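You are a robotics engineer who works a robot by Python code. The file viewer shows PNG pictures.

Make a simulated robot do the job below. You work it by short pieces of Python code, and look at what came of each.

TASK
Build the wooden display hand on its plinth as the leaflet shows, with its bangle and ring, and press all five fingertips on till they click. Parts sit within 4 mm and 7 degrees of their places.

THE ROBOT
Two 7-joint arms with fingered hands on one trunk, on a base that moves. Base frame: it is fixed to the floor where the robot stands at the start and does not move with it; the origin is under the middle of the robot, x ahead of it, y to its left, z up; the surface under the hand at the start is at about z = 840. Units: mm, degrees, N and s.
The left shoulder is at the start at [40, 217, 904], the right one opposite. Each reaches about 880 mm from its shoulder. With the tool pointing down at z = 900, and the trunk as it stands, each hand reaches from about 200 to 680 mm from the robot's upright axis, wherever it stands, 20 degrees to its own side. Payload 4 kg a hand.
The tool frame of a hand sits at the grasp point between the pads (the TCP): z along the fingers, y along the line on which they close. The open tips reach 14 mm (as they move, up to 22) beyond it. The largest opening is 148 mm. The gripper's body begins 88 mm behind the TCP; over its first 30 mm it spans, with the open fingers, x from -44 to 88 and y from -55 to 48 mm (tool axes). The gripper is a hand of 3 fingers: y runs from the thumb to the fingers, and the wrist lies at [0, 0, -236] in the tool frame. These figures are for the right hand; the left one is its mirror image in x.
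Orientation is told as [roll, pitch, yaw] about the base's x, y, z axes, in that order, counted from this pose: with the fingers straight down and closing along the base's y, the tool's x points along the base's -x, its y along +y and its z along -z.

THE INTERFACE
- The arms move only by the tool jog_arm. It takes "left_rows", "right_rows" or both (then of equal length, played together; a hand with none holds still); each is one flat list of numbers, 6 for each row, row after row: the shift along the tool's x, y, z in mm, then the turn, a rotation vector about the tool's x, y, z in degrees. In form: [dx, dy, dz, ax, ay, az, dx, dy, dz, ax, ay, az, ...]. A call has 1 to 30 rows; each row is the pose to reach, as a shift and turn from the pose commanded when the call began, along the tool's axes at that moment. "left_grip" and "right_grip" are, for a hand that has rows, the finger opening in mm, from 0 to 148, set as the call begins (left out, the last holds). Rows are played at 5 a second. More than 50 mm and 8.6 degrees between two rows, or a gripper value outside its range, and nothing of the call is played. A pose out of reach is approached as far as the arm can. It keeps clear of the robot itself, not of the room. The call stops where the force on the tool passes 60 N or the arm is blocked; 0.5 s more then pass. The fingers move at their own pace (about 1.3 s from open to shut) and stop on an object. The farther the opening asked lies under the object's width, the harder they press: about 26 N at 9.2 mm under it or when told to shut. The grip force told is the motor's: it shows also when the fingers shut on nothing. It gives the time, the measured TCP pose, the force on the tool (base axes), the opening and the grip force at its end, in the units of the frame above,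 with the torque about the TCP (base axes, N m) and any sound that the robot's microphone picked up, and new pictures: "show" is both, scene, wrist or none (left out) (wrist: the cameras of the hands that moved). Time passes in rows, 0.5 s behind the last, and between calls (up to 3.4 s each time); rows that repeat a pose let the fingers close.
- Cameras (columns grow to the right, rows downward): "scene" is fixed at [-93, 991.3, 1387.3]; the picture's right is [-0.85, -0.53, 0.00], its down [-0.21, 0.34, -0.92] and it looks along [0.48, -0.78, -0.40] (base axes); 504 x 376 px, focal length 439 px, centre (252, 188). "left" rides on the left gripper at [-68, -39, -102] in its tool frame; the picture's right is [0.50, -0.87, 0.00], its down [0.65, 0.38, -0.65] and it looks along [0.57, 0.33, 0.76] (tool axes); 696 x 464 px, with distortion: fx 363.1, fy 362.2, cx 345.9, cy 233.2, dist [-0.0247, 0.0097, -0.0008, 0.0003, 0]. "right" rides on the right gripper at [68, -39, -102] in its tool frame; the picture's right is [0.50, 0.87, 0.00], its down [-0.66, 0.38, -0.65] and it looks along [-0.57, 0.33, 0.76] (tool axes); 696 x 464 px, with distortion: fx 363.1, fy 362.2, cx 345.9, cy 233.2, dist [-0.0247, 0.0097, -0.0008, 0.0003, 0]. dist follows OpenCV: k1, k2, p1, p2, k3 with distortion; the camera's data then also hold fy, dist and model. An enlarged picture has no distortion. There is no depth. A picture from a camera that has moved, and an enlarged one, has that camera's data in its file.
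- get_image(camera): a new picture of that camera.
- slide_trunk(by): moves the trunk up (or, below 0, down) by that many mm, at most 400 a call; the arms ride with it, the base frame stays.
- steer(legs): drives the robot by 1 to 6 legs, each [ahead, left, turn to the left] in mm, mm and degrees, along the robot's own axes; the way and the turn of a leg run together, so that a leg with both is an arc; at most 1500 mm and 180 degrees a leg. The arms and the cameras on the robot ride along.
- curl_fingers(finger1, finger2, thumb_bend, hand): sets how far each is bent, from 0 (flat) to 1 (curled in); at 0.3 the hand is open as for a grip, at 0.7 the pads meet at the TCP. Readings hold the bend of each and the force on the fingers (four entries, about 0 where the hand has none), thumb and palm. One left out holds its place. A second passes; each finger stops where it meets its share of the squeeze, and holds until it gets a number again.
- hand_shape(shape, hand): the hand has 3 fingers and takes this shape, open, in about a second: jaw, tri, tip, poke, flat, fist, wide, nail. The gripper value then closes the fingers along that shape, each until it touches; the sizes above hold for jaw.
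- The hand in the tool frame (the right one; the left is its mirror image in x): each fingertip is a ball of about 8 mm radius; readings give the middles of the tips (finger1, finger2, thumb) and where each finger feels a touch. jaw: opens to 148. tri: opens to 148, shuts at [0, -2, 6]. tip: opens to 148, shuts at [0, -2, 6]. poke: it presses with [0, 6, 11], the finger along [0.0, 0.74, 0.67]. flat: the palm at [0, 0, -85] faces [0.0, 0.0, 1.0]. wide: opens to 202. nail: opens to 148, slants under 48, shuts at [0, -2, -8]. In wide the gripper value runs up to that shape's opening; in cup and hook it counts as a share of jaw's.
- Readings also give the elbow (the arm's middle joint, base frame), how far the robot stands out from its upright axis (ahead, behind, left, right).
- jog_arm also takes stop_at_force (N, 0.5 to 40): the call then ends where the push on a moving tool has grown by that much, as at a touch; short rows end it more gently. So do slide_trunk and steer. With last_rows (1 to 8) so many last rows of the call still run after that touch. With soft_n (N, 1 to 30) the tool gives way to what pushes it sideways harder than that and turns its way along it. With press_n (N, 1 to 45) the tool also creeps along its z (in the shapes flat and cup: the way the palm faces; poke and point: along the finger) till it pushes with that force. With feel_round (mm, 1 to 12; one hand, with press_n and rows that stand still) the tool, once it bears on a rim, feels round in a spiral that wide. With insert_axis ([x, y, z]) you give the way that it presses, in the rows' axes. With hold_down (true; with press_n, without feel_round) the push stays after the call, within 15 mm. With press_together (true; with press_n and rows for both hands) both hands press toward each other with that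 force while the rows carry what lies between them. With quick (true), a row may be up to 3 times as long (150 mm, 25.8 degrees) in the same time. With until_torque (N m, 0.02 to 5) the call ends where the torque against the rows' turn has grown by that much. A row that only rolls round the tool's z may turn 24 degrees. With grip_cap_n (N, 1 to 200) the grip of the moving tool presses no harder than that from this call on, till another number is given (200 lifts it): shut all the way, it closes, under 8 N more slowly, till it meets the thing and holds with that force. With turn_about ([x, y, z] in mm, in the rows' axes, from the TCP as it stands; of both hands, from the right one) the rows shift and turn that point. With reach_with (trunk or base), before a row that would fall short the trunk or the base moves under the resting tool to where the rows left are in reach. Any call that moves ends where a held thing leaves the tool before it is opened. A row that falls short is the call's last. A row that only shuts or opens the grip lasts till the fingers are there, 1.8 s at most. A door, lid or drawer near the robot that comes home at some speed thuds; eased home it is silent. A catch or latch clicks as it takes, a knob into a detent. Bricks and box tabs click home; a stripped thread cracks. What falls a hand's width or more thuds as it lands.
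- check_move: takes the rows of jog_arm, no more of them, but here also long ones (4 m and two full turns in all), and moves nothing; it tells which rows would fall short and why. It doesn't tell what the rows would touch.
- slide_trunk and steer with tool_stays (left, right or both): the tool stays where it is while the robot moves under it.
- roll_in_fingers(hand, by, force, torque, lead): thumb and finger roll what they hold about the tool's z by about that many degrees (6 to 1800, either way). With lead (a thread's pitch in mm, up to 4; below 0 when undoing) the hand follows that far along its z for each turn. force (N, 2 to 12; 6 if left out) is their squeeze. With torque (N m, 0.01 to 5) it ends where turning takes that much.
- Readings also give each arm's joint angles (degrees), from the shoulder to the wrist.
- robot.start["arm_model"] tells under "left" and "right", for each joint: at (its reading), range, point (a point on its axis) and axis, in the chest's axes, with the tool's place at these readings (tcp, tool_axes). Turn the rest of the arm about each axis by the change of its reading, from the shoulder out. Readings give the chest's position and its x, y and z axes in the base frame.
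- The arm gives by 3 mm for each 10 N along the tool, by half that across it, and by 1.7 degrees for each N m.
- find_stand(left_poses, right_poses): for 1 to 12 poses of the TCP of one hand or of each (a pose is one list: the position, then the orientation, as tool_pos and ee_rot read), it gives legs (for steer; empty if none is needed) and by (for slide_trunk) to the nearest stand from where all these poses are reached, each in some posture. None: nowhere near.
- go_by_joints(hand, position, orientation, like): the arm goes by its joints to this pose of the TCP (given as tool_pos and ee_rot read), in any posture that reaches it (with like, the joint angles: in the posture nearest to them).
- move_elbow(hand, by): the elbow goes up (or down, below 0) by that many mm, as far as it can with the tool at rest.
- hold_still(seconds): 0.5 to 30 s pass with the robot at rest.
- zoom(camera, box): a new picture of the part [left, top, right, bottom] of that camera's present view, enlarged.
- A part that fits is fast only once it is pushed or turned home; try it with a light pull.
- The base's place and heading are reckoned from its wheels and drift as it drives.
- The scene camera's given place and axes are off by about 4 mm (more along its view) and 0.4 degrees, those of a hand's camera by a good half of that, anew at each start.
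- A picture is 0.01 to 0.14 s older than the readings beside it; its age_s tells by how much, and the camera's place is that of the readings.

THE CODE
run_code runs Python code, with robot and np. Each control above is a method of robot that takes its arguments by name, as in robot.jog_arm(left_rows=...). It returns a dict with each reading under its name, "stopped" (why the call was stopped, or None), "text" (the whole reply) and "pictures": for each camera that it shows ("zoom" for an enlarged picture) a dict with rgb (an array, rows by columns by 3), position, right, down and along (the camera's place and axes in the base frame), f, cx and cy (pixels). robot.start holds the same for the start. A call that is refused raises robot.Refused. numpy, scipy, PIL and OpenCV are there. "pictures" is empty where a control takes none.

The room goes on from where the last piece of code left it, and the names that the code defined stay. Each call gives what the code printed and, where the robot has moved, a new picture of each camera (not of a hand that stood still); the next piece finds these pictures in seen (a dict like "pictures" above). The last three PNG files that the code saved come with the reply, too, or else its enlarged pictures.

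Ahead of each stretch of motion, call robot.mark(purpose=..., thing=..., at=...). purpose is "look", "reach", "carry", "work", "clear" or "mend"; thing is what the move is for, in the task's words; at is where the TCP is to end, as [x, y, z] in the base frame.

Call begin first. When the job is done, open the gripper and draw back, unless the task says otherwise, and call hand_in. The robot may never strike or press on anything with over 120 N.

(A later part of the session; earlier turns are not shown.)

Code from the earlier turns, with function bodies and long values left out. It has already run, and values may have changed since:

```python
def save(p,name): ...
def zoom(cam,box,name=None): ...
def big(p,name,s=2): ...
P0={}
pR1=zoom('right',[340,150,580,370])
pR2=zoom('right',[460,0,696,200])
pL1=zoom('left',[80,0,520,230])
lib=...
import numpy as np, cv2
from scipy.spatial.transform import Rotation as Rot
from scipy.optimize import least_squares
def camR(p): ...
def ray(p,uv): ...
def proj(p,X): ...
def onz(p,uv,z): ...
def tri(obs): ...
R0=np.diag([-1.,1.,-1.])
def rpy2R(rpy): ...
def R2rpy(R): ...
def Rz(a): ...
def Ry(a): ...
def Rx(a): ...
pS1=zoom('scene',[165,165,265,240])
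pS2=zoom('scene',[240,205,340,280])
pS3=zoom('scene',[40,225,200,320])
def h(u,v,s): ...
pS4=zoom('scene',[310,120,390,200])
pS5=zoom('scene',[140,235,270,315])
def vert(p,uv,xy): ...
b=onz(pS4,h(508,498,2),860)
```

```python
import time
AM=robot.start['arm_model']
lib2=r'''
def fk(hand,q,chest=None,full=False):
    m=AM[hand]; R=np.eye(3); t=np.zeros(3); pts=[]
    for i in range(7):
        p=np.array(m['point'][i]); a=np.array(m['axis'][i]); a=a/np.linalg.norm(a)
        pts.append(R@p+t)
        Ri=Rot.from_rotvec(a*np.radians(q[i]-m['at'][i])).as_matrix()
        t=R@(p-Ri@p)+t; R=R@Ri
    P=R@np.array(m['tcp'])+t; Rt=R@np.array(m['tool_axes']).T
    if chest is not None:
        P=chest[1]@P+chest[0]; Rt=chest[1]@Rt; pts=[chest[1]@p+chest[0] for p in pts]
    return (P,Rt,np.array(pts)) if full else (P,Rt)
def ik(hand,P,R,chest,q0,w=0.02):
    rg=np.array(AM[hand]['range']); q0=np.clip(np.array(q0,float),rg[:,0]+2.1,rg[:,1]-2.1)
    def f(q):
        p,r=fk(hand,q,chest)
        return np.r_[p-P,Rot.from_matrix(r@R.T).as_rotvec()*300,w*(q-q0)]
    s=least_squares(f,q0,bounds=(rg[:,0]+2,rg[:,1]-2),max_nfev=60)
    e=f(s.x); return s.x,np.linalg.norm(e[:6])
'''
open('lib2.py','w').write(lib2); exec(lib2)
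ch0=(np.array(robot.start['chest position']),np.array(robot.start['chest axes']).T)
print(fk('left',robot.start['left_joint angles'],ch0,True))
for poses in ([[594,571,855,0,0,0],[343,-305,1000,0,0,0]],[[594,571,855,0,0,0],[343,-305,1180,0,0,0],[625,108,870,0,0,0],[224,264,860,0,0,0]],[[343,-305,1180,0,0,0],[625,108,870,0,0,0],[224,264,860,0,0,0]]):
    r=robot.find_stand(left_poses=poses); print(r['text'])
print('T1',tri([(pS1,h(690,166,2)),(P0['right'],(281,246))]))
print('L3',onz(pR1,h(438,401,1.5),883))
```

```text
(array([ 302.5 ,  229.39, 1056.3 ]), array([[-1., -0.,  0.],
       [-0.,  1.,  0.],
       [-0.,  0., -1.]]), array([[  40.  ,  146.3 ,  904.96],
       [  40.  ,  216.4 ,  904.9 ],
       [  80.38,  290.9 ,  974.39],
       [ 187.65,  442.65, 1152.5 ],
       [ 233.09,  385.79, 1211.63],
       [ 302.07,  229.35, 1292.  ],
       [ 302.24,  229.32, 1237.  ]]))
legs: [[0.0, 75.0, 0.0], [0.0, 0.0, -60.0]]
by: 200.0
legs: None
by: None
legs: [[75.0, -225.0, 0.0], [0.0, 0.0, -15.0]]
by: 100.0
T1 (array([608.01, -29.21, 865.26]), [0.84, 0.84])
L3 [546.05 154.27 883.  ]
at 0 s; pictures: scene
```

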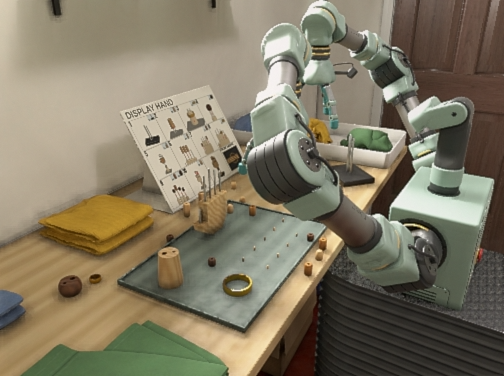

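```python
def chest_at(x,y,th,dz): return (np.array([x,y,904.+dz]),Rz(th))
seedsL=[robot.start['left_joint angles'],[100,20,-70,60,-100,110,-60],[90,20,-60,40,-60,100,0],[60,30,0,60,0,100,0],[100,30,-90,50,90,-110,0]]
def best(hand,P,R,ch,seeds):
    b=None
    for s in seeds:
        q,e=ik(hand,np.array(P,float),R,ch,s,w=0.002)
        if b is None or e<b[1]-0.5: b=(q,e)
        if e<1: break
    return b
t0=time.time()
pts=dict(ball=[594,571,858],fore=[447,440,905],L2=[625,108,872],T1=[608,-29,856],M3=[224,264,860],pl_low=[343,-305,900],pl_top=[343,-305,1180],thumb=[385,-338,1050])
for st in [(0,0,0,200),(0,0,0,300),(50,0,0,250),(50,-50,0,250),(50,-100,0,250),(50,-150,0,250),(50,-200,0,300)]:
    ch=chest_at(*st); print(st)
    for n,P in pts.items():
        q,e=best('left',P,rpy2R([0,0,0]),ch,seedsL[:2]); print('   ',n,round(e,1),q.round(0))
print(time.time()-t0)
```

```text
(0, 0, 0, 200)
    ball 11.7 [  91.   37. -117.   11.  -96.  102. -149.]
    fore 0.0 [ 111.   69. -112.   99. -116.  105.  -95.]
    L2 0.0 [  94.   13. -100.   56. -113.  102.  -80.]
    T1 0.0 [  91.   -5.  -98.   43. -115.  103.  -75.]
    M3 67.1 [ 116.   64. -126.  142. -110.   88.  -44.]
    pl_low 65.5 [  95.  -21.  -90.   79. -115.   98.  -20.]
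    pl_top 76.9 [136. -21. -90.  58. -80. 107. -42.]
    thumb 94.6 [117. -21. -90.  66. -93.  96. -31.]
(0, 0, 0, 300)
    ball 19.1 [  81.   36. -119.   11.  -84.   89. -143.]
    fore 0.0 [  99.   68. -114.   98. -114.   88.  -86.]
    L2 0.0 [  87.   11. -107.   52. -107.   89.  -76.]
    T1 0.0 [  81.   -8. -100.   35. -115.   93.  -74.]
    M3 46.2 [ 104.   55. -145.  142. -134.   67.  -20.]
    pl_low 65.3 [  77.  -21.  -90.   78. -135.  102.  -23.]
    pl_top 66.6 [124. -21. -90.  69. -87.  99. -31.]
    thumb 91.7 [ 102.  -21.  -90.   71. -107.   94.  -26.]
(50, 0, 0, 250)
    ball 0.0 [  92.   52. -113.   42. -100.   91. -129.]
    fore 0.0 [ 109.   76. -116.  110. -118.   98.  -87.]
    L2 0.0 [  89.   20.  -99.   74. -118.   98.  -66.]
    T1 0.0 [  90.    2. -104.   64. -111.   93.  -56.]
    M3 96.9 [ 104.   68. -131.  142. -120.   81.  -42.]
    pl_low 70.7 [  85.  -21.  -90.   87. -126.  100.  -13.]
    pl_top 66.1 [135. -21. -90.  70. -75.  98. -30.]
    thumb 91.0 [113. -21. -90.  76. -95.  91. -20.]
(50, -50, 0, 250)
    ball 4.8 [  86.   42. -126.   11.  -81.   96. -153.]
    fore 0.0 [ 111.   79. -118.  103. -118.   99.  -97.]
    L2 0.0 [  93.   26. -106.   77. -111.   92.  -67.]
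    T1 0.0 [  91.    9. -105.   71. -111.   91.  -56.]
    M3 79.4 [  92.   87. -113.  142. -125.   92.  -63.]
    pl_low 32.3 [  85.  -21.  -90.   88. -128.  106.  -14.]
    pl_top 27.0 [135. -21. -90.  69. -78. 105. -34.]
    thumb 51.5 [113. -21. -90.  76. -97.  97. -23.]
(50, -100, 0, 250)
    ball 30.2 [  87.   45. -128.   11.  -78.   92. -155.]
    fore 0.0 [ 121.   80. -130.   95. -115.   96. -107.]
    L2 0.0 [  94.   31. -107.   78. -110.   91.  -71.]
    T1 0.0 [  90.   16. -103.   77. -114.   92.  -58.]
    M3 54.2 [  81.   99. -101.  142. -126.   92.  -74.]
    pl_low 0.0 [  90.  -20.  -94.   92. -123.  104.  -10.]
    pl_top 0.0 [132. -18. -86.  72. -86. 113. -34.]
    thumb 12.1 [113. -21. -90.  76. -99. 104. -26.]
(50, -150, 0, 250)
    ball 57.3 [  87.   48. -129.   11.  -76.   88. -156.]
    fore 0.0 [ 113.   81. -121.   85. -116.   99. -118.]
    L2 0.0 [  95.   36. -110.   78. -108.   89.  -77.]
    T1 0.0 [  91.   23. -104.   80. -113.   91.  -60.]
    M3 24.2 [  71.  107.  -93.  142. -126.   87.  -79.]
    pl_low 0.0 [ 112.  -17. -112.  103.  -92.   69.    3.]
    pl_top 0.0 [128. -10. -81.  84. -92. 116. -29.]
    thumb 0.0 [ 108.  -15.  -84.   85. -109.  113.  -25.]
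(50, -200, 0, 300)
    ball 90.9 [  81.   50. -132.   11.  -65.   78. -155.]
    fore 0.0 [ 108.   78. -128.   71. -104.   86. -124.]
    L2 0.0 [  89.   40. -108.   73. -110.   86.  -82.]
    T1 0.0 [  87.   28. -107.   80. -114.   85.  -62.]
    M3 0.0 [ 100.  113. -123.  137. -138.   92.  -90.]
    pl_low 0.0 [ 110.  -14. -121.  112.  -98.   59.   12.]
    pl_top 0.0 [ 116.   -4.  -76.  101. -101.  118.  -21.]
    thumb 0.0 [ 100.   -8.  -85.   99. -116.  112.  -20.]
16.85419726371765
at 0 s; pictures: none, as the robot has not moved
```

```python
pa=zoom('scene',[250,180,504,376]); big(pa,'a.png')
pb=zoom('left',[330,0,630,300]); big(pb,'b.png',1.5)
pc=zoom('left',[100,150,500,464]); big(pc,'c.png',1.5)
```

```text
at 0 s; pictures: a.png, b.png, c.png
```

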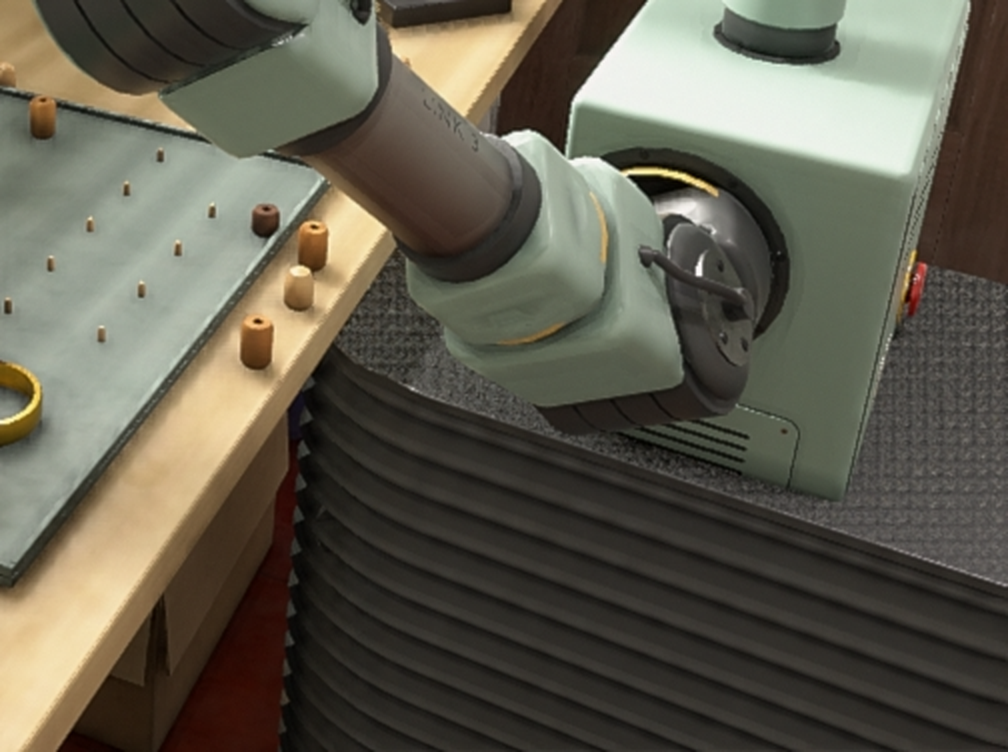

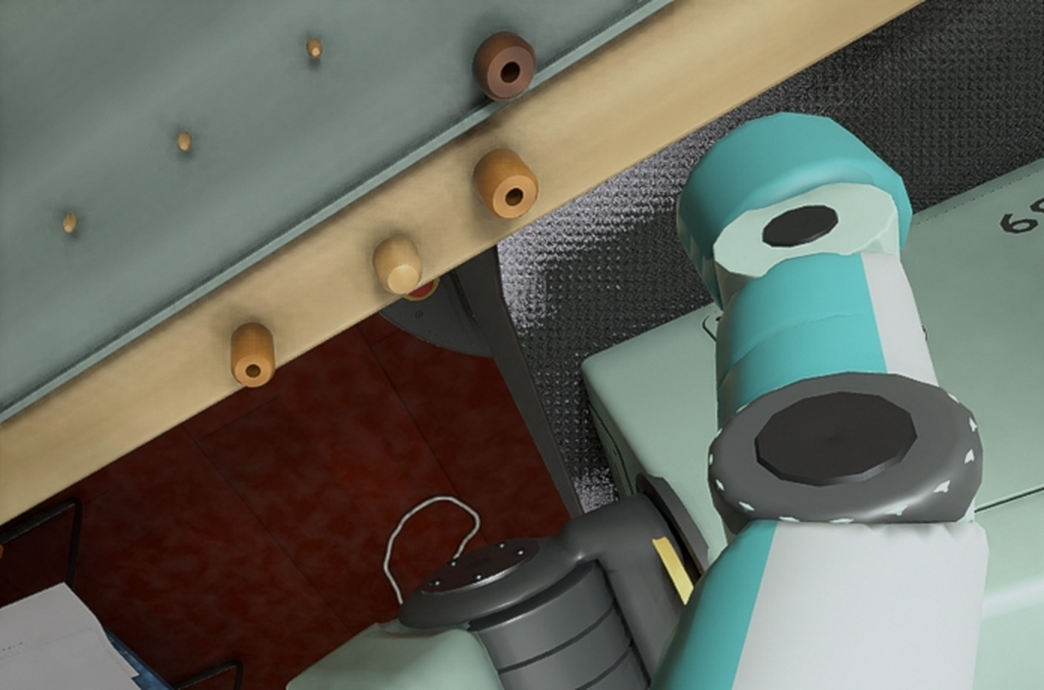

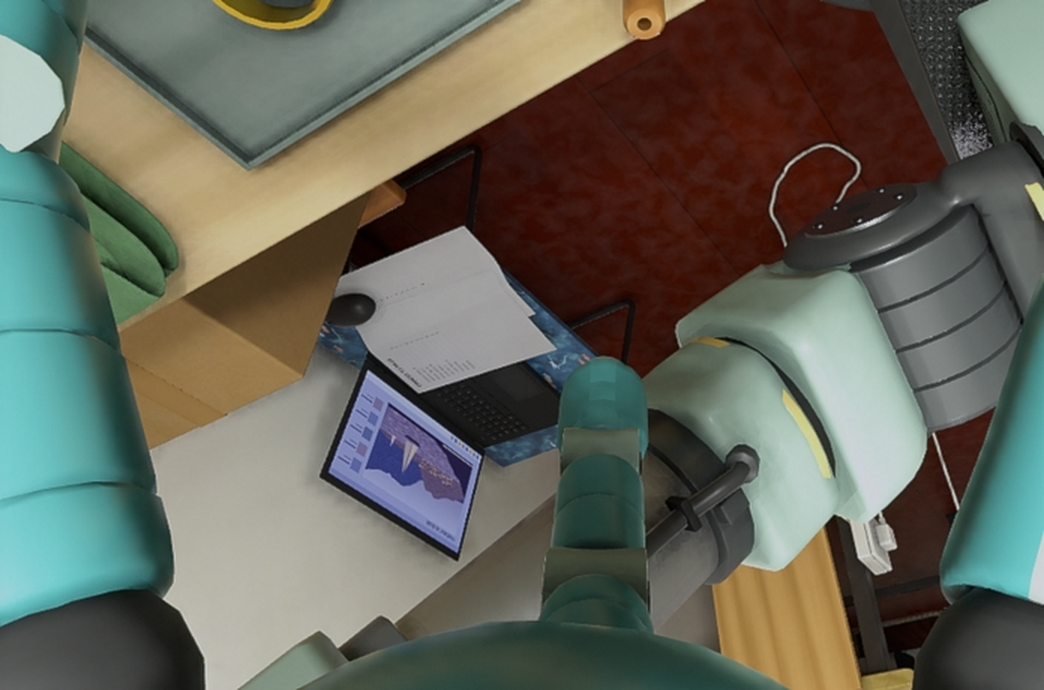

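```python
def line_x(p1,uv1,p2,uv2):
    o1,d1=ray(p1,uv1); o2,d2=ray(p2,uv2)
    t=np.linalg.solve(np.c_[d1[1:],-d2[1:]],o2[1:]-o1[1:]); return o1+t[0]*d1,o2+t[1]*d2
print(line_x(pa,h(800,508,2),pb,h(570,470,1.5)))
z=line_x(pa,h(800,508,2),pb,h(570,470,1.5))[0][2]
for uv in [(1005,585),(800,508),(600,440),(420,392),(360,365),(335,345),(935,268),(1005,282),(842,496)]: print(uv,onz(pa,h(*uv,2),z))
for uv in [(578,510),(525,380),(500,290),(497,245)]: print(uv,onz(pb,h(*uv,1.5),z))
print('table edge',[onz(pb,h(*uv,1.5),840) for uv in [(0,522),(500,240),(920,0)]])
print('chest corner',tri([(pa,h(573,103,2)),(pb,h(583,362,1.5))]))
pd=zoom('scene',[300,240,380,300]); big(pd,'a.png')
```

```text
(array([-55.31, 164.6 , 792.36]), array([ 49.34, 164.6 , 792.36]))
(1005, 585) [-153.15  172.6   792.36]
(800, 508) [-55.31 164.6  792.36]
(600, 440) [ 51.1  162.31 792.36]
(420, 392) [153.57 172.63 792.36]
(360, 365) [194.05 165.66 792.36]
(335, 345) [215.2  153.93 792.36]
(935, 268) [ -88.37 -140.35  792.36]
(1005, 282) [-129.35 -145.48  792.36]
(842, 496) [-72.79 142.2  792.36]
(578, 510) [ 18.77 168.15 792.36]
(525, 380) [116.79 169.34 792.36]
(500, 290) [169.39 165.3  792.36]
(497, 245) [190.69 159.82 792.36]
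table edge [array([202.57, 424.16, 840.  ]), array([216.1 , 162.39, 840.  ]), array([224.47,  19.45, 840.  ])]
chest corner (array([146.84, 130.65, 932.72]), [59.95, 59.95])
at 0 s; pictures: a.png
```

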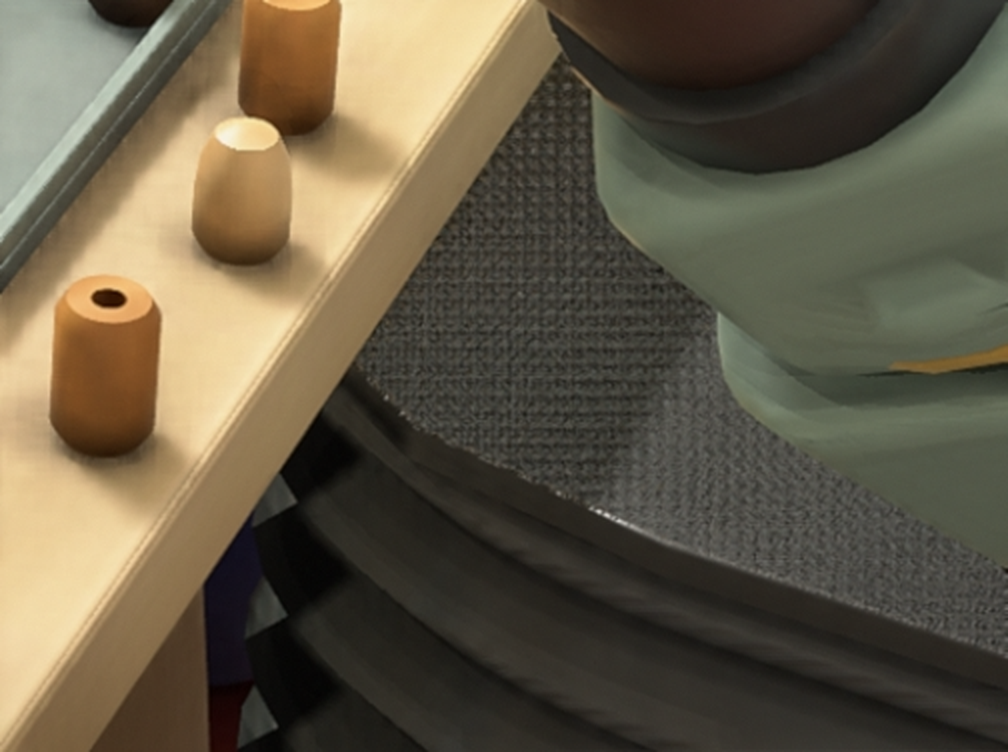

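```python
pts=dict(bangle=[319,385,862],palm=[505,215,935],L1=[615,186,880],L2=[625,108,880],T1=[608,-29,866],DA=[555,320,862],M2=[239,153,868],M3=[224,264,868],T4=[228,199,864],DC=[275,143,864],T5=[281,-120,864],pl_low=[343,-305,900],pl_top=[343,-305,1190],thumb=[387,-340,1050])
for st in [(-80,-180,-25,200),(-80,-180,-25,260),(-85,-200,-30,230),(-85,-160,-20,230)]:
    ch=chest_at(*st); print(st)
    for n,P in pts.items():
        q,e=best('left',P,rpy2R([0,0,-40]),ch,seedsL[:2]); print('   ',n,round(e,1),q.round(0))
for st in [(-95,120,-25,230),(-95,170,-25,230),(-95,200,-25,230)]:
    q,e=best('left',[594,571,868],rpy2R([0,0,-40]),chest_at(*st),seedsL[:2]); print(st,round(e,1),q.round(0))
print('base corner',[onz(pb,h(*uv,1.5),z) for uv in [(380,312),(430,345),(490,357)] for z in (250,)])
print('wire',onz(P0['left'],(430,235),0),'chair legs',onz(pc,h(470,148,1.5),0),onz(pc,h(630,302,1.5),0),'strip',onz(P0['left'],(462,395),0))
print('box',[onz(pa,h(*uv,2),0) for uv in [(155,748),(270,540)]])
```

```text
(-80, -180, -25, 200)
    bangle 0.0 [  92.  120.  -92.   98. -126.  109. -163.]
    palm 0.0 [ 129.   86. -121.   87. -130.  122. -147.]
    L1 0.0 [ 106.   65. -117.   55. -108.  100. -149.]
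    L2 0.0 [ 105.   59. -117.   59. -107.   99. -138.]
    T1 0.0 [  98.   51. -106.   70. -112.   99. -118.]
    DA 0.0 [ 110.   79. -121.   54. -111.  101. -163.]
    M2 24.7 [  75.  117.  -82.  142. -117.   98. -110.]
    M3 0.0 [ 100.  133.  -92.  134. -134.  122. -147.]
    T4 6.4 [  62.  127.  -81.  142. -113.   81. -112.]
    DC 5.9 [  87.  111.  -89.  142. -124.  106. -107.]
    T5 10.7 [ 122.   42. -133.  142. -108.   70.  -34.]
    pl_low 0.0 [ 101.   24.  -99.  109. -112.   99.  -51.]
    pl_top 0.0 [ 129.   18.  -90.   80. -105.  136.  -88.]
    thumb 0.0 [ 111.   18.  -90.   86. -112.  122.  -77.]
(-80, -180, -25, 260)
    bangle 0.0 [  87.  119. -102.   96. -116.   90. -154.]
    palm 0.0 [ 123.   87. -124.   88. -122.  108. -139.]
    L1 0.0 [ 100.   64. -123.   54.  -97.   88. -145.]
    L2 0.0 [  99.   58. -119.   58. -100.   88. -134.]
    T1 0.0 [  91.   50. -106.   68. -111.   91. -115.]
    DA 0.0 [  98.   78. -120.   52. -101.   88. -160.]
    M2 18.9 [  55.  114.  -86.  142. -122.   73.  -94.]
    M3 0.0 [  96.  133. -105.  132. -132.  102. -137.]
    T4 0.3 [  95.  126. -109.  142. -134.  100. -118.]
    DC 0.0 [ 102.  111. -115.  142. -135.  103. -104.]
    T5 4.5 [ 109.   43. -133.  142. -124.   72.  -27.]
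    pl_low 0.0 [ 100.   22. -110.  109. -110.   85.  -45.]
    pl_top 0.0 [ 121.   20.  -87.   90. -107.  129.  -77.]
    thumb 0.0 [ 110.   19.  -98.   91. -105.  107.  -69.]
(-85, -200, -30, 230)
    bangle 0.0 [  82.  125.  -96.   92. -113.   92. -162.]
    palm 0.0 [ 125.   95. -114.   86. -138.  125. -153.]
    L1 0.0 [ 105.   73. -120.   54. -107.   96. -150.]
    L2 0.0 [ 107.   68. -123.   61. -103.   93. -138.]
    T1 0.0 [ 102.   60. -117.   73. -106.   90. -116.]
    DA 0.0 [ 110.   85. -125.   48. -108.   96. -167.]
    M2 12.7 [  39.  129.  -81.  142. -110.   54.  -97.]
    M3 0.0 [  93.  141.  -97.  129. -129.  107. -146.]
    T4 0.0 [ 101.  138. -100.  140. -136.  116. -136.]
    DC 0.0 [ 111.  124. -108.  141. -140.  122. -124.]
    T5 26.3 [ 120.   52. -140.  142. -114.   71.  -38.]
    pl_low 0.0 [ 100.   33. -104.  116. -114.   94.  -46.]
    pl_top 0.0 [ 126.   28.  -89.   92. -106.  134.  -80.]
    thumb 0.0 [ 108.   28.  -90.   96. -113.  120.  -71.]
(-85, -160, -20, 230)
    bangle 0.0 [ 103.  113. -103.  100. -130.  109. -157.]
    palm 0.0 [ 121.   75. -125.   85. -115.  105. -135.]
    L1 0.0 [  97.   55. -112.   49. -105.   97. -147.]
    L2 0.0 [  94.   49. -106.   51. -110.   99. -139.]
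    T1 0.0 [  92.   39. -103.   60. -112.   97. -120.]
    DA 0.0 [ 101.   69. -121.   51. -101.   92. -158.]
    M2 22.6 [  87.  103.  -97.  142. -125.  101. -102.]
    M3 0.0 [ 107.  124. -105.  136. -137.  119. -138.]
    T4 8.8 [  72.  112.  -88.  142. -123.   90. -106.]
    DC 0.6 [ 105.   98. -112.  142. -130.  105.  -99.]
    T5 0.0 [  96.   42. -106.  138. -124.   94.  -42.]
    pl_low 0.0 [ 100.   14. -104.  100. -109.   92.  -54.]
    pl_top 0.0 [ 124.   10.  -89.   76. -106.  131.  -88.]
    thumb 0.0 [ 111.    9.  -95.   78. -106.  113.  -78.]
(-95, 120, -25, 230) 0.0 [  98.   66. -118.   39. -100.   95. -163.]
(-95, 170, -25, 230) 0.0 [ 103.   66. -123.   51. -100.   92. -151.]
(-95, 200, -25, 230) 0.0 [ 102.   66. -120.   56. -103.   92. -145.]
base corner [array([-92.3 , 257.02, 250.  ]), array([-162.42,  221.45,  250.  ]), array([-214.62,  163.51,  250.  ])]
wire [-683.3   388.49    0.  ] chair legs [-278.77  900.71    0.  ] [-814.54  859.29    0.  ] strip [-2201.07   740.21     0.  ]
box [array([ 496.81, -179.36,    0.  ]), array([ 530.18, -534.11,    0.  ])]
at 0 s; pictures: none, as the robot has not moved
```

```python
lib3=r'''
from scipy.spatial.transform import Slerp
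S={'r':robot.start} if 'S' not in globals() else S
LOG=[] if 'LOG' not in globals() else LOG
def upd(r):
    if 'left_tool_pos' in r or 'right_tool_pos' in r:
        d=dict(S['r']); d.update({k:v for k,v in r.items() if k!='pictures'}); S['r']=d
        LOG.append({k:v for k,v in r.items() if k!='pictures'})
    return r
def pose(hand): return np.array(S['r'][hand+'_tool_pos'],float), rpy2R(S['r'][hand+'_ee_rot'])
def Rdown(psi): return rpy2R([0,0,psi])
def dense(keys,blend=40):
    # keys: list of (P,R); polyline with rounded corners, rotation by slerp along the keys
    Ps=[np.array(k[0],float) for k in keys]; n=len(Ps)
    sl=Slerp(np.arange(n),Rot.from_matrix(np.array([k[1] for k in keys])))
    L=[np.linalg.norm(Ps[i+1]-Ps[i]) for i in range(n-1)]
    def lin(u):
        i=min(int(u),n-2); return Ps[i]+(u-i)*(Ps[i+1]-Ps[i])
    us=np.linspace(0,n-1,200*(n-1)+1); out=np.array([lin(u) for u in us])
    for i in range(1,n-1):
        if min(L[i-1],L[i])<1e-3: continue
        b=min(blend,0.45*L[i-1],0.45*L[i]); ua=i-b/L[i-1]; ub=i+b/L[i]
        A,B=lin(ua),lin(ub)
        for j,u in enumerate(us):
            if ua<u<ub:
                t=0.5*(u-ua)/(i-ua) if u<i else 0.5+0.5*(u-i)/(ub-i)
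                out[j]=(1-t)**2*A+2*t*(1-t)*Ps[i]+t*t*B
    return out,sl(us)
def plan(hand,keys,v=38,w=7.5,blend=40,n=None,nmin=2,start=None):
    P0_,R0_=pose(hand) if start is None else start
    Ps,Rs=dense([(P0_,R0_)]+list(keys),blend)
    dp=np.linalg.norm(np.diff(Ps,axis=0),axis=1); da=np.degrees((Rs[:-1].inv()*Rs[1:]).magnitude())
    c=np.r_[0,np.cumsum(np.maximum(dp/v,da/w)+1e-9)]; T=c[-1]
    if n is None: n=max(nmin,int(np.ceil(T+ (2 if T>1 else 1))))
    k=np.arange(1,n+1)-0.5; ramp=min(2.0,n/2)
    sp=np.minimum(1,np.minimum(k/ramp,(n-k)/ramp)); s=np.cumsum(sp)/sp.sum()*T
    idx=np.interp(s,c,np.arange(len(c)))
    sl=Slerp(np.arange(len(c)),Rs)
    return [(np.array([np.interp(i,np.arange(len(c)),Ps[:,a]) for a in range(3)]),sl([min(i,len(c)-1)]).as_matrix()[0]) for i in idx]
def torows(hand,poses,start=None):
    P0_,R0_=pose(hand) if start is None else start; rows=[]
    for P,R in poses:
        rows+=list(R0_.T@(P-P0_))+list(np.degrees(Rot.from_matrix(R0_.T@R).as_rotvec()))
    return [round(float(x),3) for x in rows]
def brief(r,hand):
    print(hand,'t',r.get('t'),'pos',r[hand+'_tool_pos'],'rot',r[hand+'_ee_rot'],'F',r[hand+'_force'],'T',r[hand+'_torque'],'w',r[hand+'_gripper_width'],'gf',r[hand+'_grip_force'],'q',r[hand+'_joint angles'],'stopped',r['stopped'])
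    ex=[l for l in r['text'].split('\n') if not l.startswith(('left_','right_','t:','trunk travel','robot x','stands out','chest '))]
    if ex: print('   |',' | '.join(ex))
def move(hand,keys,grip=None,check=False,hold=0,v=38,w=7.5,blend=40,n=None,nmin=2,**kw):
    ps=plan(hand,keys,v,w,blend,n,nmin); ps=ps+[ps[-1]]*hold
    assert len(ps)<=30,len(ps)
    a={hand+'_rows':torows(hand,ps)}
    if check:
        r=robot.check_move(**a); print(len(ps),'rows:',r['text']); return r
    if grip is not None: a[hand+'_grip']=grip
    r=upd(robot.jog_arm(**a,**kw)); brief(r,hand); return r
def pic(c): return robot.get_image(camera=c)['pictures'][c]
def zoomat(cam,X,wpx=116,p=None,name=None,s=1.5,off=(0,0)):
    p=pic(cam) if p is None else p
    u,v=proj(p,X)[0]+np.array(off); H,W=p['rgb'].shape[:2]; hp=wpx*H/W
    u=np.clip(u,wpx/2,W-wpx/2); v=np.clip(v,hp/2,H-hp/2)
    z=zoom(cam,[u-wpx/2,v-hp/2,u+wpx/2,v+hp/2])
    if name: big(z,name,s)
    return z
'''
open('lib3.py','w').write(lib3); exec(lib3)
tgt=np.array([447,440,1010.])
move('left',[(tgt,Rdown(-9))],check=True)
move('left',[(tgt,Rdown(-9)),([447,440,915],Rdown(-9))],check=True)
robot.mark(purpose='reach',thing='forearm',at=[447,440,915])
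r=move('left',[(tgt,Rdown(-9))],grip=90)
```

```text
9 rows: every row is in reach
left fingertips at the last pose, as now bent (base frame): [[524.0, 468.0, 1005.0], [384.0, 490.0, 1005.0], [434.0, 358.0, 1005.0]]
11 rows: every row is in reach
left fingertips at the last pose, as now bent (base frame): [[524.0, 468.0, 910.0], [384.0, 490.0, 910.0], [435.0, 358.0, 910.0]]
left t 3.0 pos [447.3, 439.4, 1008.9] rot [0.0, -0.2, -8.8] F [0.0, -0.2, 0.7] T [0.01, -0.02, 0.02] w 91.2 gf 0.1 q [150.8, 45.8, -132.1, 66.2, -115.2, 144.9, -145.1] stopped None
   | left joints allow a turn about the tool's z of: [30.0, -330.0]
at 3 s; pictures: scene, left
```

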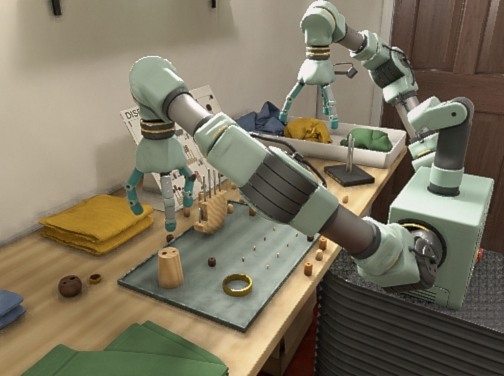

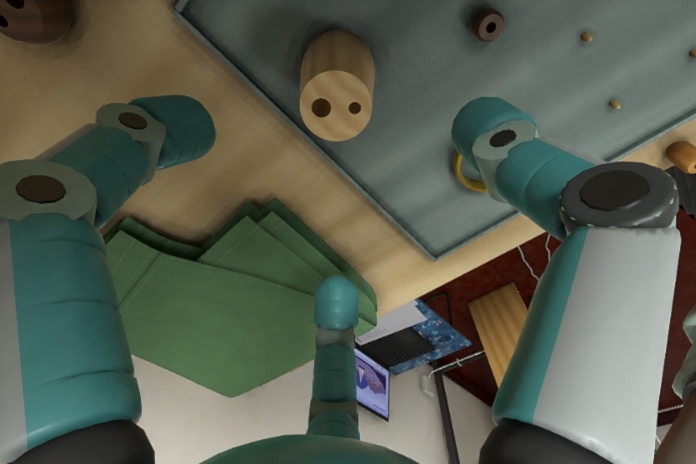

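```python
PL1=pic('left'); R_1=dict(S['r'])
print(PL1['position'],camR(PL1))
zF=zoom('left',[250,20,430,150]); big(zF,'a.png',1.5)
zP=zoom('scene',[308,128,392,191]); big(zP,'b.png')
zH=zoom('scene',[100,140,240,290]); big(zH,'c.png')
zB=zoom('left',[0,0,116,77]); zD=zoom('left',[440,0,696,130])
```

```text
[ 505.9  390.3 1113.2] [[-0.63 -0.59 -0.51]
 [-0.78  0.47  0.41]
 [-0.    0.65 -0.76]]
at 3 s; pictures: a.png, b.png, c.png
```

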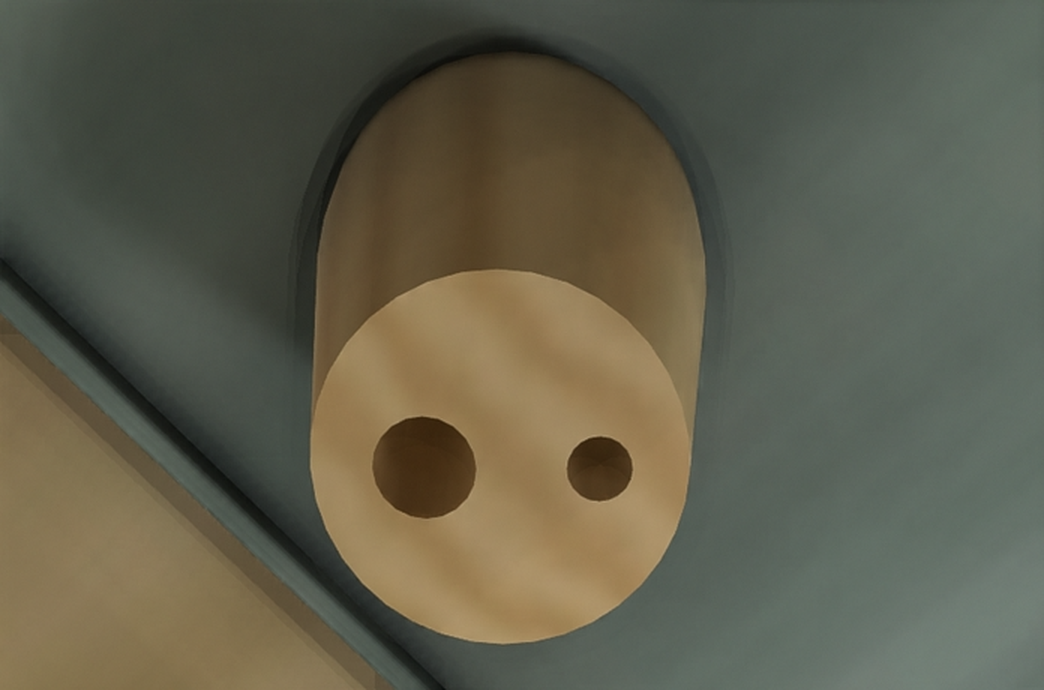

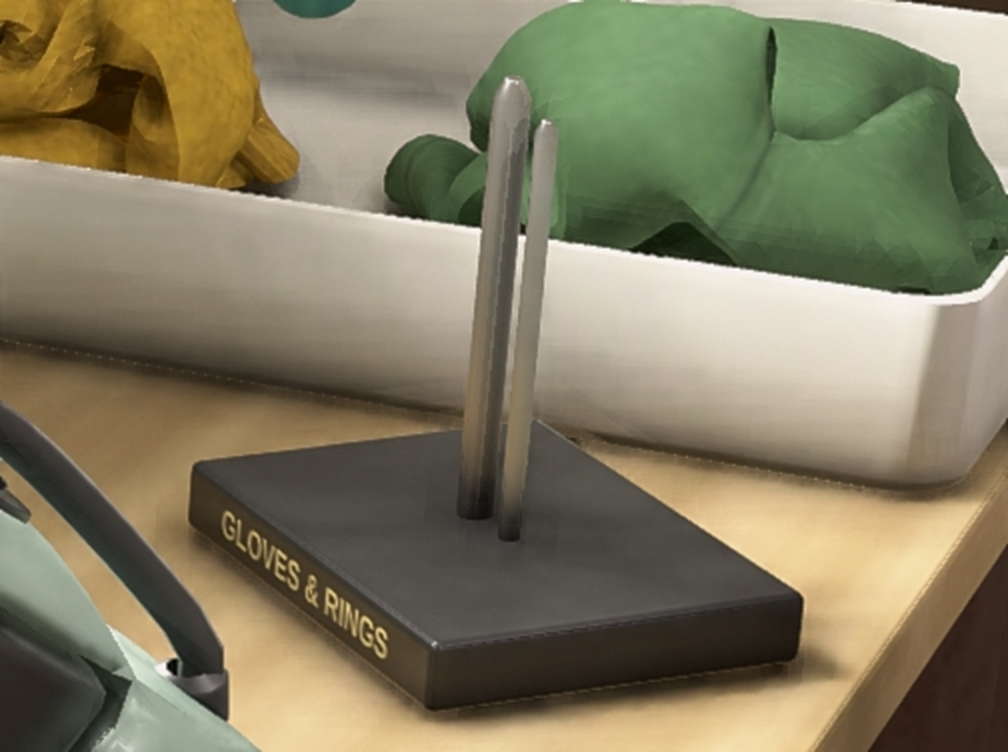

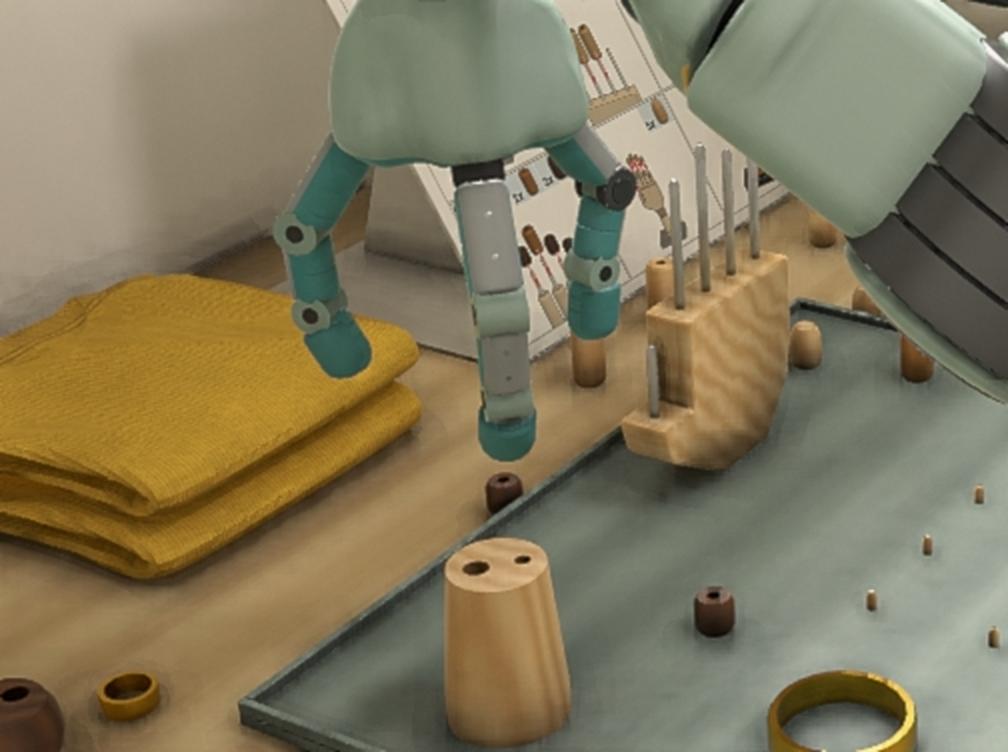

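```python
print(tri([(zF,h(424,467,1.5)),(pS5,h(189,208,2))]),tri([(zF,h(600,468,1.5)),(pS5,h(261,195,2))]))
big(zB,'a.png',1.5); big(zD,'b.png',1.5)
zS=zoom('scene',[50,255,134,318]); big(zS,'c.png')
```

```text
(array([452.76, 448.79, 916.31]), [2.05, 2.05]) (array([441.07, 434.41, 916.24]), [2.05, 2.05])
at 3 s; pictures: a.png, b.png, c.png
```

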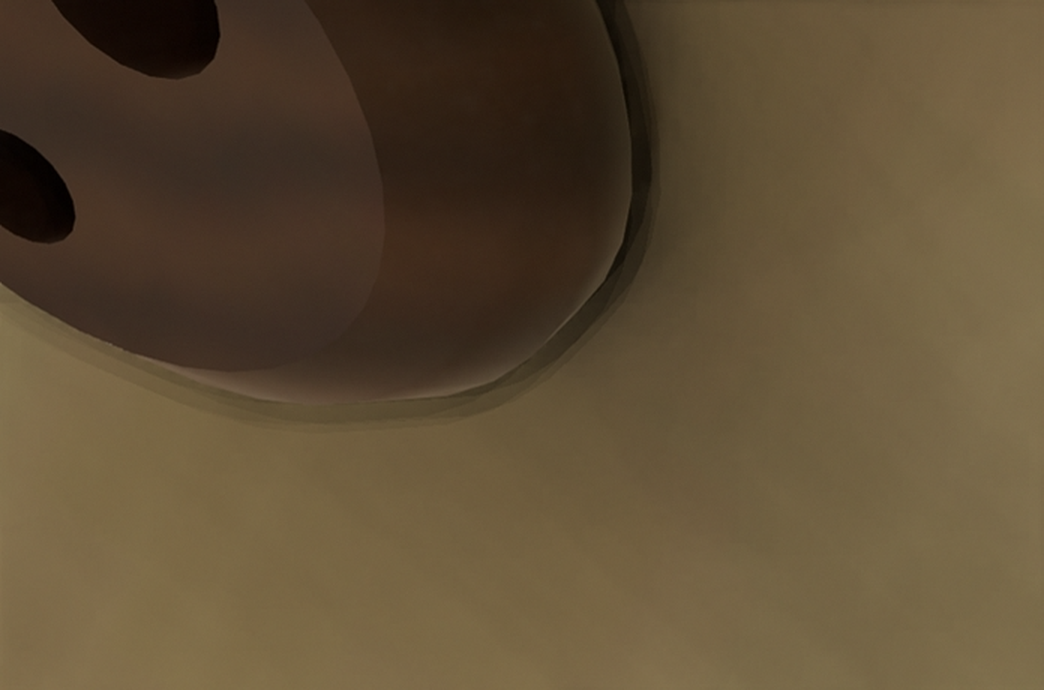

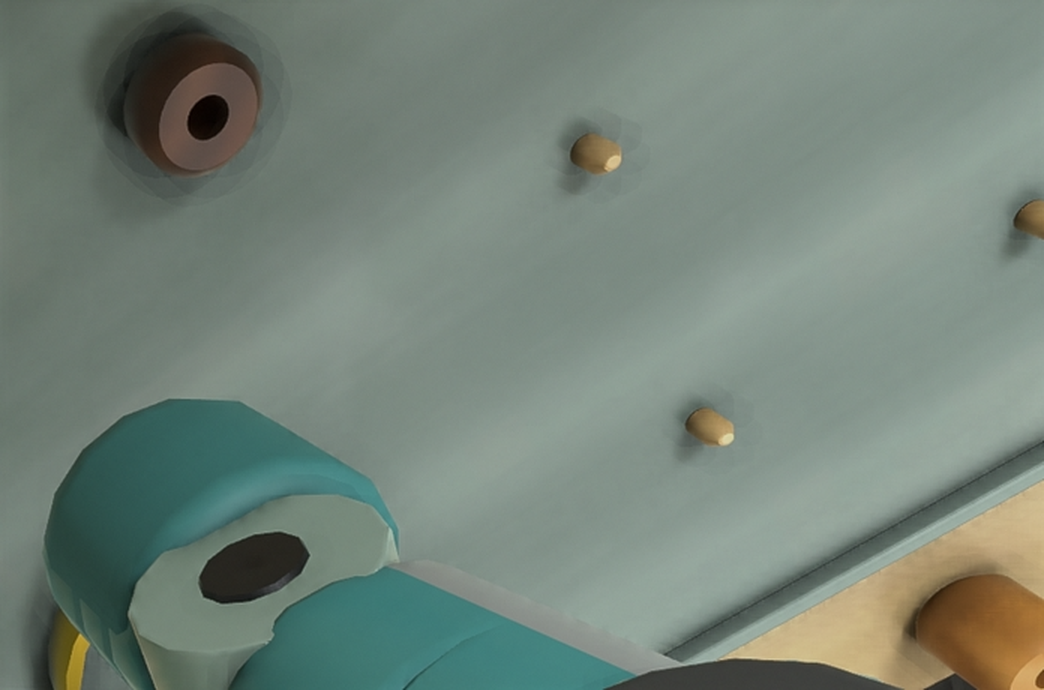

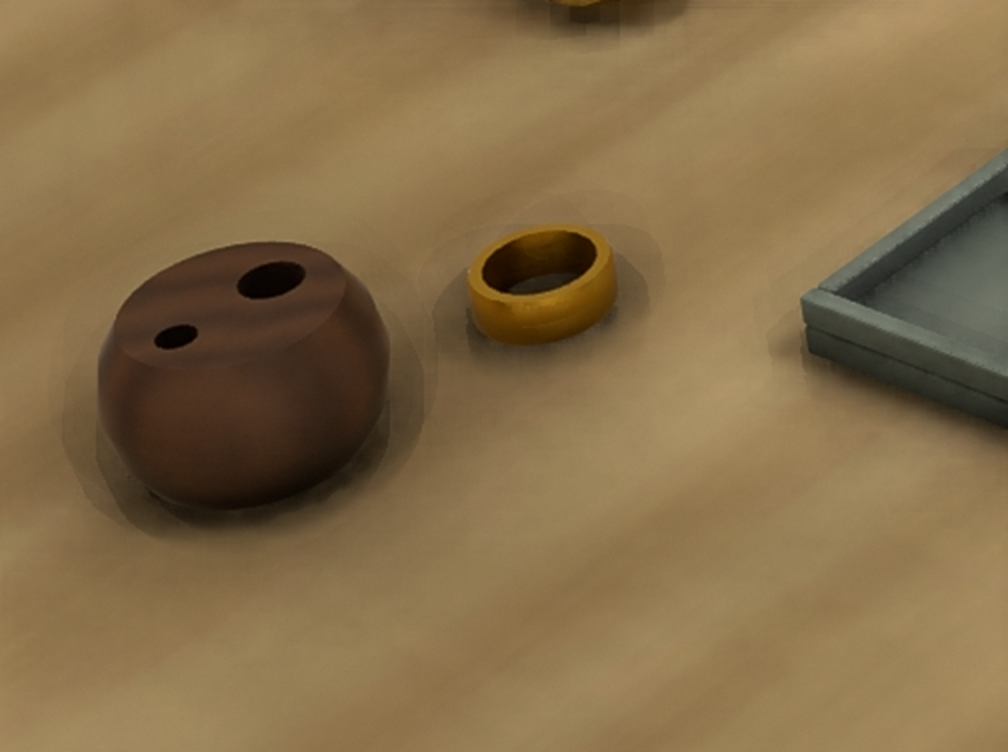

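```python
r=robot.get_image(camera='left'); print(r['text']); print(r.keys())
print({k:v for k,v in r['pictures']['left'].items() if k!='rgb'})
print({k:v for k,v in seen['left'].items() if k!='rgb'})
print(LOG[-1]['text'])
```

```text
taken
dict_keys(['stopped', 'text', 'taken', 'pictures'])
{'position': array([ 505.9,  390.3, 1113.2]), 'right': array([-0.63, -0.78, -0.  ]), 'down': array([-0.59,  0.47,  0.65]), 'along': array([-0.51,  0.41, -0.76]), 'f': 363.1, 'cx': 345.9, 'cy': 233.2, 'fy': 362.2, 'dist': array([-0.02,  0.01, -0.  ,  0.  ,  0.  ]), 'model': 'radial', 'age_s': 0.027}
{'position': array([ 505.9,  390.3, 1113.2]), 'right': array([-0.63, -0.78, -0.  ]), 'down': array([-0.59,  0.47,  0.65]), 'along': array([-0.51,  0.41, -0.76]), 'f': 363.1, 'cx': 345.9, 'cy': 233.2, 'fy': 362.2, 'dist': array([-0.02,  0.01, -0.  ,  0.  ,  0.  ]), 'model': 'radial', 'age_s': 0.027}
t: 3.0
left_tool_pos: [447.3, 439.4, 1008.9]
left_ee_rot: [0.0, -0.2, -8.8]
left_force: [0.0, -0.2, 0.7]
left_torque: [0.01, -0.02, 0.02]
left_gripper_width: 91.2
left_grip_force: 0.1
left_shape: jaw
left_bend: [0.46, 0.46, 0.46]
left_finger forces: [0.0, 0.0, 0.0, 0.1, 0.1, 0.1]
left_fingertips: [[-46.4, 26.2, 6.5], [45.8, 26.7, 6.7], [-0.2, -52.2, 6.6]]
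left_joint angles: [150.8, 45.8, -132.1, 66.2, -115.2, 144.9, -145.1]
left_elbow: [188.7, 462.1, 1129.4]
right_tool_pos: [376.2, -71.1, 1088.0]
right_ee_rot: [-0.1, 0.1, 0.0]
right_force: [-0.1, -0.2, 0.4]
right_torque: [0.01, -0.02, -0.03]
right_gripper_width: 147.5
right_grip_force: 0.1
right_shape: jaw
right_bend: [0.3, 0.3, 0.3]
right_finger forces: [0.0, 0.1, 0.0, 0.0, 0.1, 0.0]
right_fingertips: [[70.6, 40.2, 5.2], [-70.8, 40.2, 6.3], [0.2, -81.9, 5.8]]
right_joint angles: [144.9, 16.0, -95.9, 73.0, -100.6, 148.3, 94.4]
right_elbow: [248.2, -289.2, 1197.4]
left joints allow a turn about the tool's z of: [30.0, -330.0]
trunk travel left (down, up): [-75.0, 431.0]
robot x, y, heading: [3.0, 0.7, 0.0]
stands out: [534.0, 276.0, 542.0, 357.0]
chest position: [3.3, 1.1, 904.1]
chest axes: [[1.0, 0.0, -0.0036], [0.0, 1.0, -0.0013], [0.0036, 0.0013, 1.0]]
at 3 s; pictures: none, as the robot has not moved
```

```python
def intool(p,r,hand):
    P=np.array(r[hand+'_tool_pos']); R=rpy2R(r[hand+'_ee_rot'])
    return R.T@(np.array(p['position'])-P), R.T@camR(p)
np.set_printoptions(precision=3,suppress=True,linewidth=150)
a=intool(robot.start['pictures']['left'],robot.start,'left'); a2=intool(P0['left'],robot.start,'left'); b=intool(PL1,R_1,'left')
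print(a[0],a2[0],b[0],np.degrees(Rot.from_matrix(b[1]@a[1].T).as_rotvec()))
pr=pic('right')
c=intool(P0['right'],robot.start,'right'); d=intool(pr,R_1,'right'); print(c[0],d[0],np.degrees(Rot.from_matrix(d[1]@c[1].T).as_rotvec()))
print(P0['right']['position'],pr['position'])
ch1=(np.array(R_1['chest position']),np.array(R_1['chest axes']).T)
P,R=fk('left',R_1['left_joint angles'],ch1); print(P,R2rpy(R))
P,R=fk('left',robot.start['left_joint angles'],ch0); print(P,R2rpy(R))
print(a[1],b[1])
```

```text
[ -68.878  -38.821 -101.741] [ -68.878  -38.821 -101.741] [ -65.785  -39.557 -104.071] [-0.105  0.019 -0.124]
[  69.279  -39.6   -102.279] [  69.279  -39.678 -102.21 ] [-0.047  0.055  0.002]
[ 307.  -111.1 1190.3] [ 307.1 -110.6 1190.4]
[ 443.928  438.566 1013.396] [ 0.121 -0.479 -8.761]
[ 302.504  229.391 1056.296] [ 0.012 -0.103  0.037]
[[ 0.501  0.655  0.565]
 [-0.865  0.379  0.328]
 [ 0.001 -0.654  0.757]] [[ 0.499  0.656  0.566]
 [-0.867  0.376  0.328]
 [ 0.002 -0.654  0.756]]
at 3 s; pictures: none, as the robot has not moved
```

```python
lib4=r'''
def orth(M):
    u,s,vt=np.linalg.svd(M); return u@vt
def tocam(p,Pc,Rc):
    q=dict(p); q['position']=np.array(Pc); q['right'],q['down'],q['along']=Rc[:,0],Rc[:,1],Rc[:,2]; return q
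def fixed(p,hand,r=None):
    r=S['r'] if r is None else r
    P=np.array(r[hand+'_tool_pos']); R=rpy2R(r[hand+'_ee_rot']); m=MOUNT[hand]
    return tocam(p,P+R@m[0],R@m[1])
def toolcam(p,hand): return tocam(p,*MOUNT[hand])
def blob(p,uv,rad,frac=0.5,dark=True):
    # subpixel outline of a dark (or bright) blob round uv; returns contour points
    g=cv2.GaussianBlur(np.asarray(p['rgb']).astype(np.float32).mean(2),(0,0),0.8)
    from scipy.ndimage import map_coordinates
    out=[]; c=np.array(uv,float)
    for it in range(2):
        out=[]
        for a in np.linspace(0,2*np.pi,48,endpoint=False):
            t=np.arange(0.2*rad,1.6*rad,0.25); d=np.array([np.cos(a),np.sin(a)])
            v=map_coordinates(g,[c[1]+t*d[1],c[0]+t*d[0]],order=1,mode='nearest'); dv=np.gradient(v)*(1 if dark else -1)
            i=int(np.argmax(dv)); out.append(c+t[i]*d)
        out=np.array(out); e=cv2.fitEllipse(out.astype(np.float32)); c=np.array(e[0])
    return out,c
def circ(p,pts,z):
    X=np.array([onz(p,uv,z)[:2] for uv in pts])
    s=least_squares(lambda a:np.linalg.norm(X-a[:2],axis=1)-a[2],np.r_[X.mean(0),X.std(0).mean()*1.4],loss='soft_l1',f_scale=0.1)
    return s.x,float(np.median(np.abs(s.fun)))
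'''
open('lib4.py','w').write(lib4); exec(lib4)
Rm=orth(a[1]+b[1])
MOUNT={'left':[np.array([-68,-39,-102.])+3.5*Rm[:,0],Rm],'right':[np.array([68.5,-39.3,-102.]),orth(c[1]+d[1])]}
zf=fixed(zF,'left',R_1)
for n,uv,rad in [('big',h(424,467,1.5),34),('small',h(600,468,1.5),22)]:
    o,cc=blob(zF,uv,rad); print(n,cc,circ(zf,o,915.5),circ(zF,o,915.5))
top=[h(*uv,1.5) for uv in [(311,455),(500,269),(691,455),(503,644),(365,325),(636,325),(638,588),(367,590)]]
print(circ(zf,top,915.5))
bot=[h(*uv,1.5) for uv in [(513,52),(400,92),(625,92),(335,180),(690,182)]]
print(circ(zf,bot,845))
print(tri([(zf,h(424,467,1.5)),(pS5,h(189,208,2))]))
```

```text
big [282.364 311.216] (array([454.651, 447.264,   5.387]), 0.019536840937548483) (array([453.935, 450.556,   5.446]), 0.019268353963822538)
small [399.324 312.13 ] (array([443.104, 433.011,   3.417]), 0.01983051015435966) (array([442.282, 436.132,   3.454]), 0.02052513209195639)
(array([449.524, 441.01 ,  19.847]), 0.05517863651408206)
(array([449.163, 441.371,  25.214]), 0.04368281944092445)
(array([453.736, 446.556, 914.887]), [1.16, 1.16])
at 3 s; pictures: none, as the robot has not moved
```

```python
r=move('left',[([449.4,441.1,960],Rdown(-9)),([449.4,441.1,905],Rdown(-9))],grip=62,v=30)
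R_2=dict(S['r']); PL2=pic('left'); print(intool(PL2,R_2,'left')[0], R_2['left_fingertips'])
zF2=zoom('left',[190,100,490,300]); big(zF2,'a.png',1.5)
zS2=zoom('scene',[130,215,214,278]); big(zS2,'b.png')
```

```text
left t 4.7 pos [450.3, 440.1, 907.1] rot [0.2, 0.1, -9.3] F [0.0, -0.1, -0.9] T [-0.02, 0.01, 0.01] w 62.0 gf 0.0 q [140.4, 57.8, -121.5, 83.8, -115.9, 133.3, -126.5] stopped None
   | left joints allow a turn about the tool's z of: [50.0, -320.0]
[ -65.707  -36.886 -102.044] [[-33.0, 20.3, 6.3], [33.6, 18.8, 5.1], [0.1, -38.0, 6.0]]
at 5 s; pictures: scene, left, a.png, b.png
```

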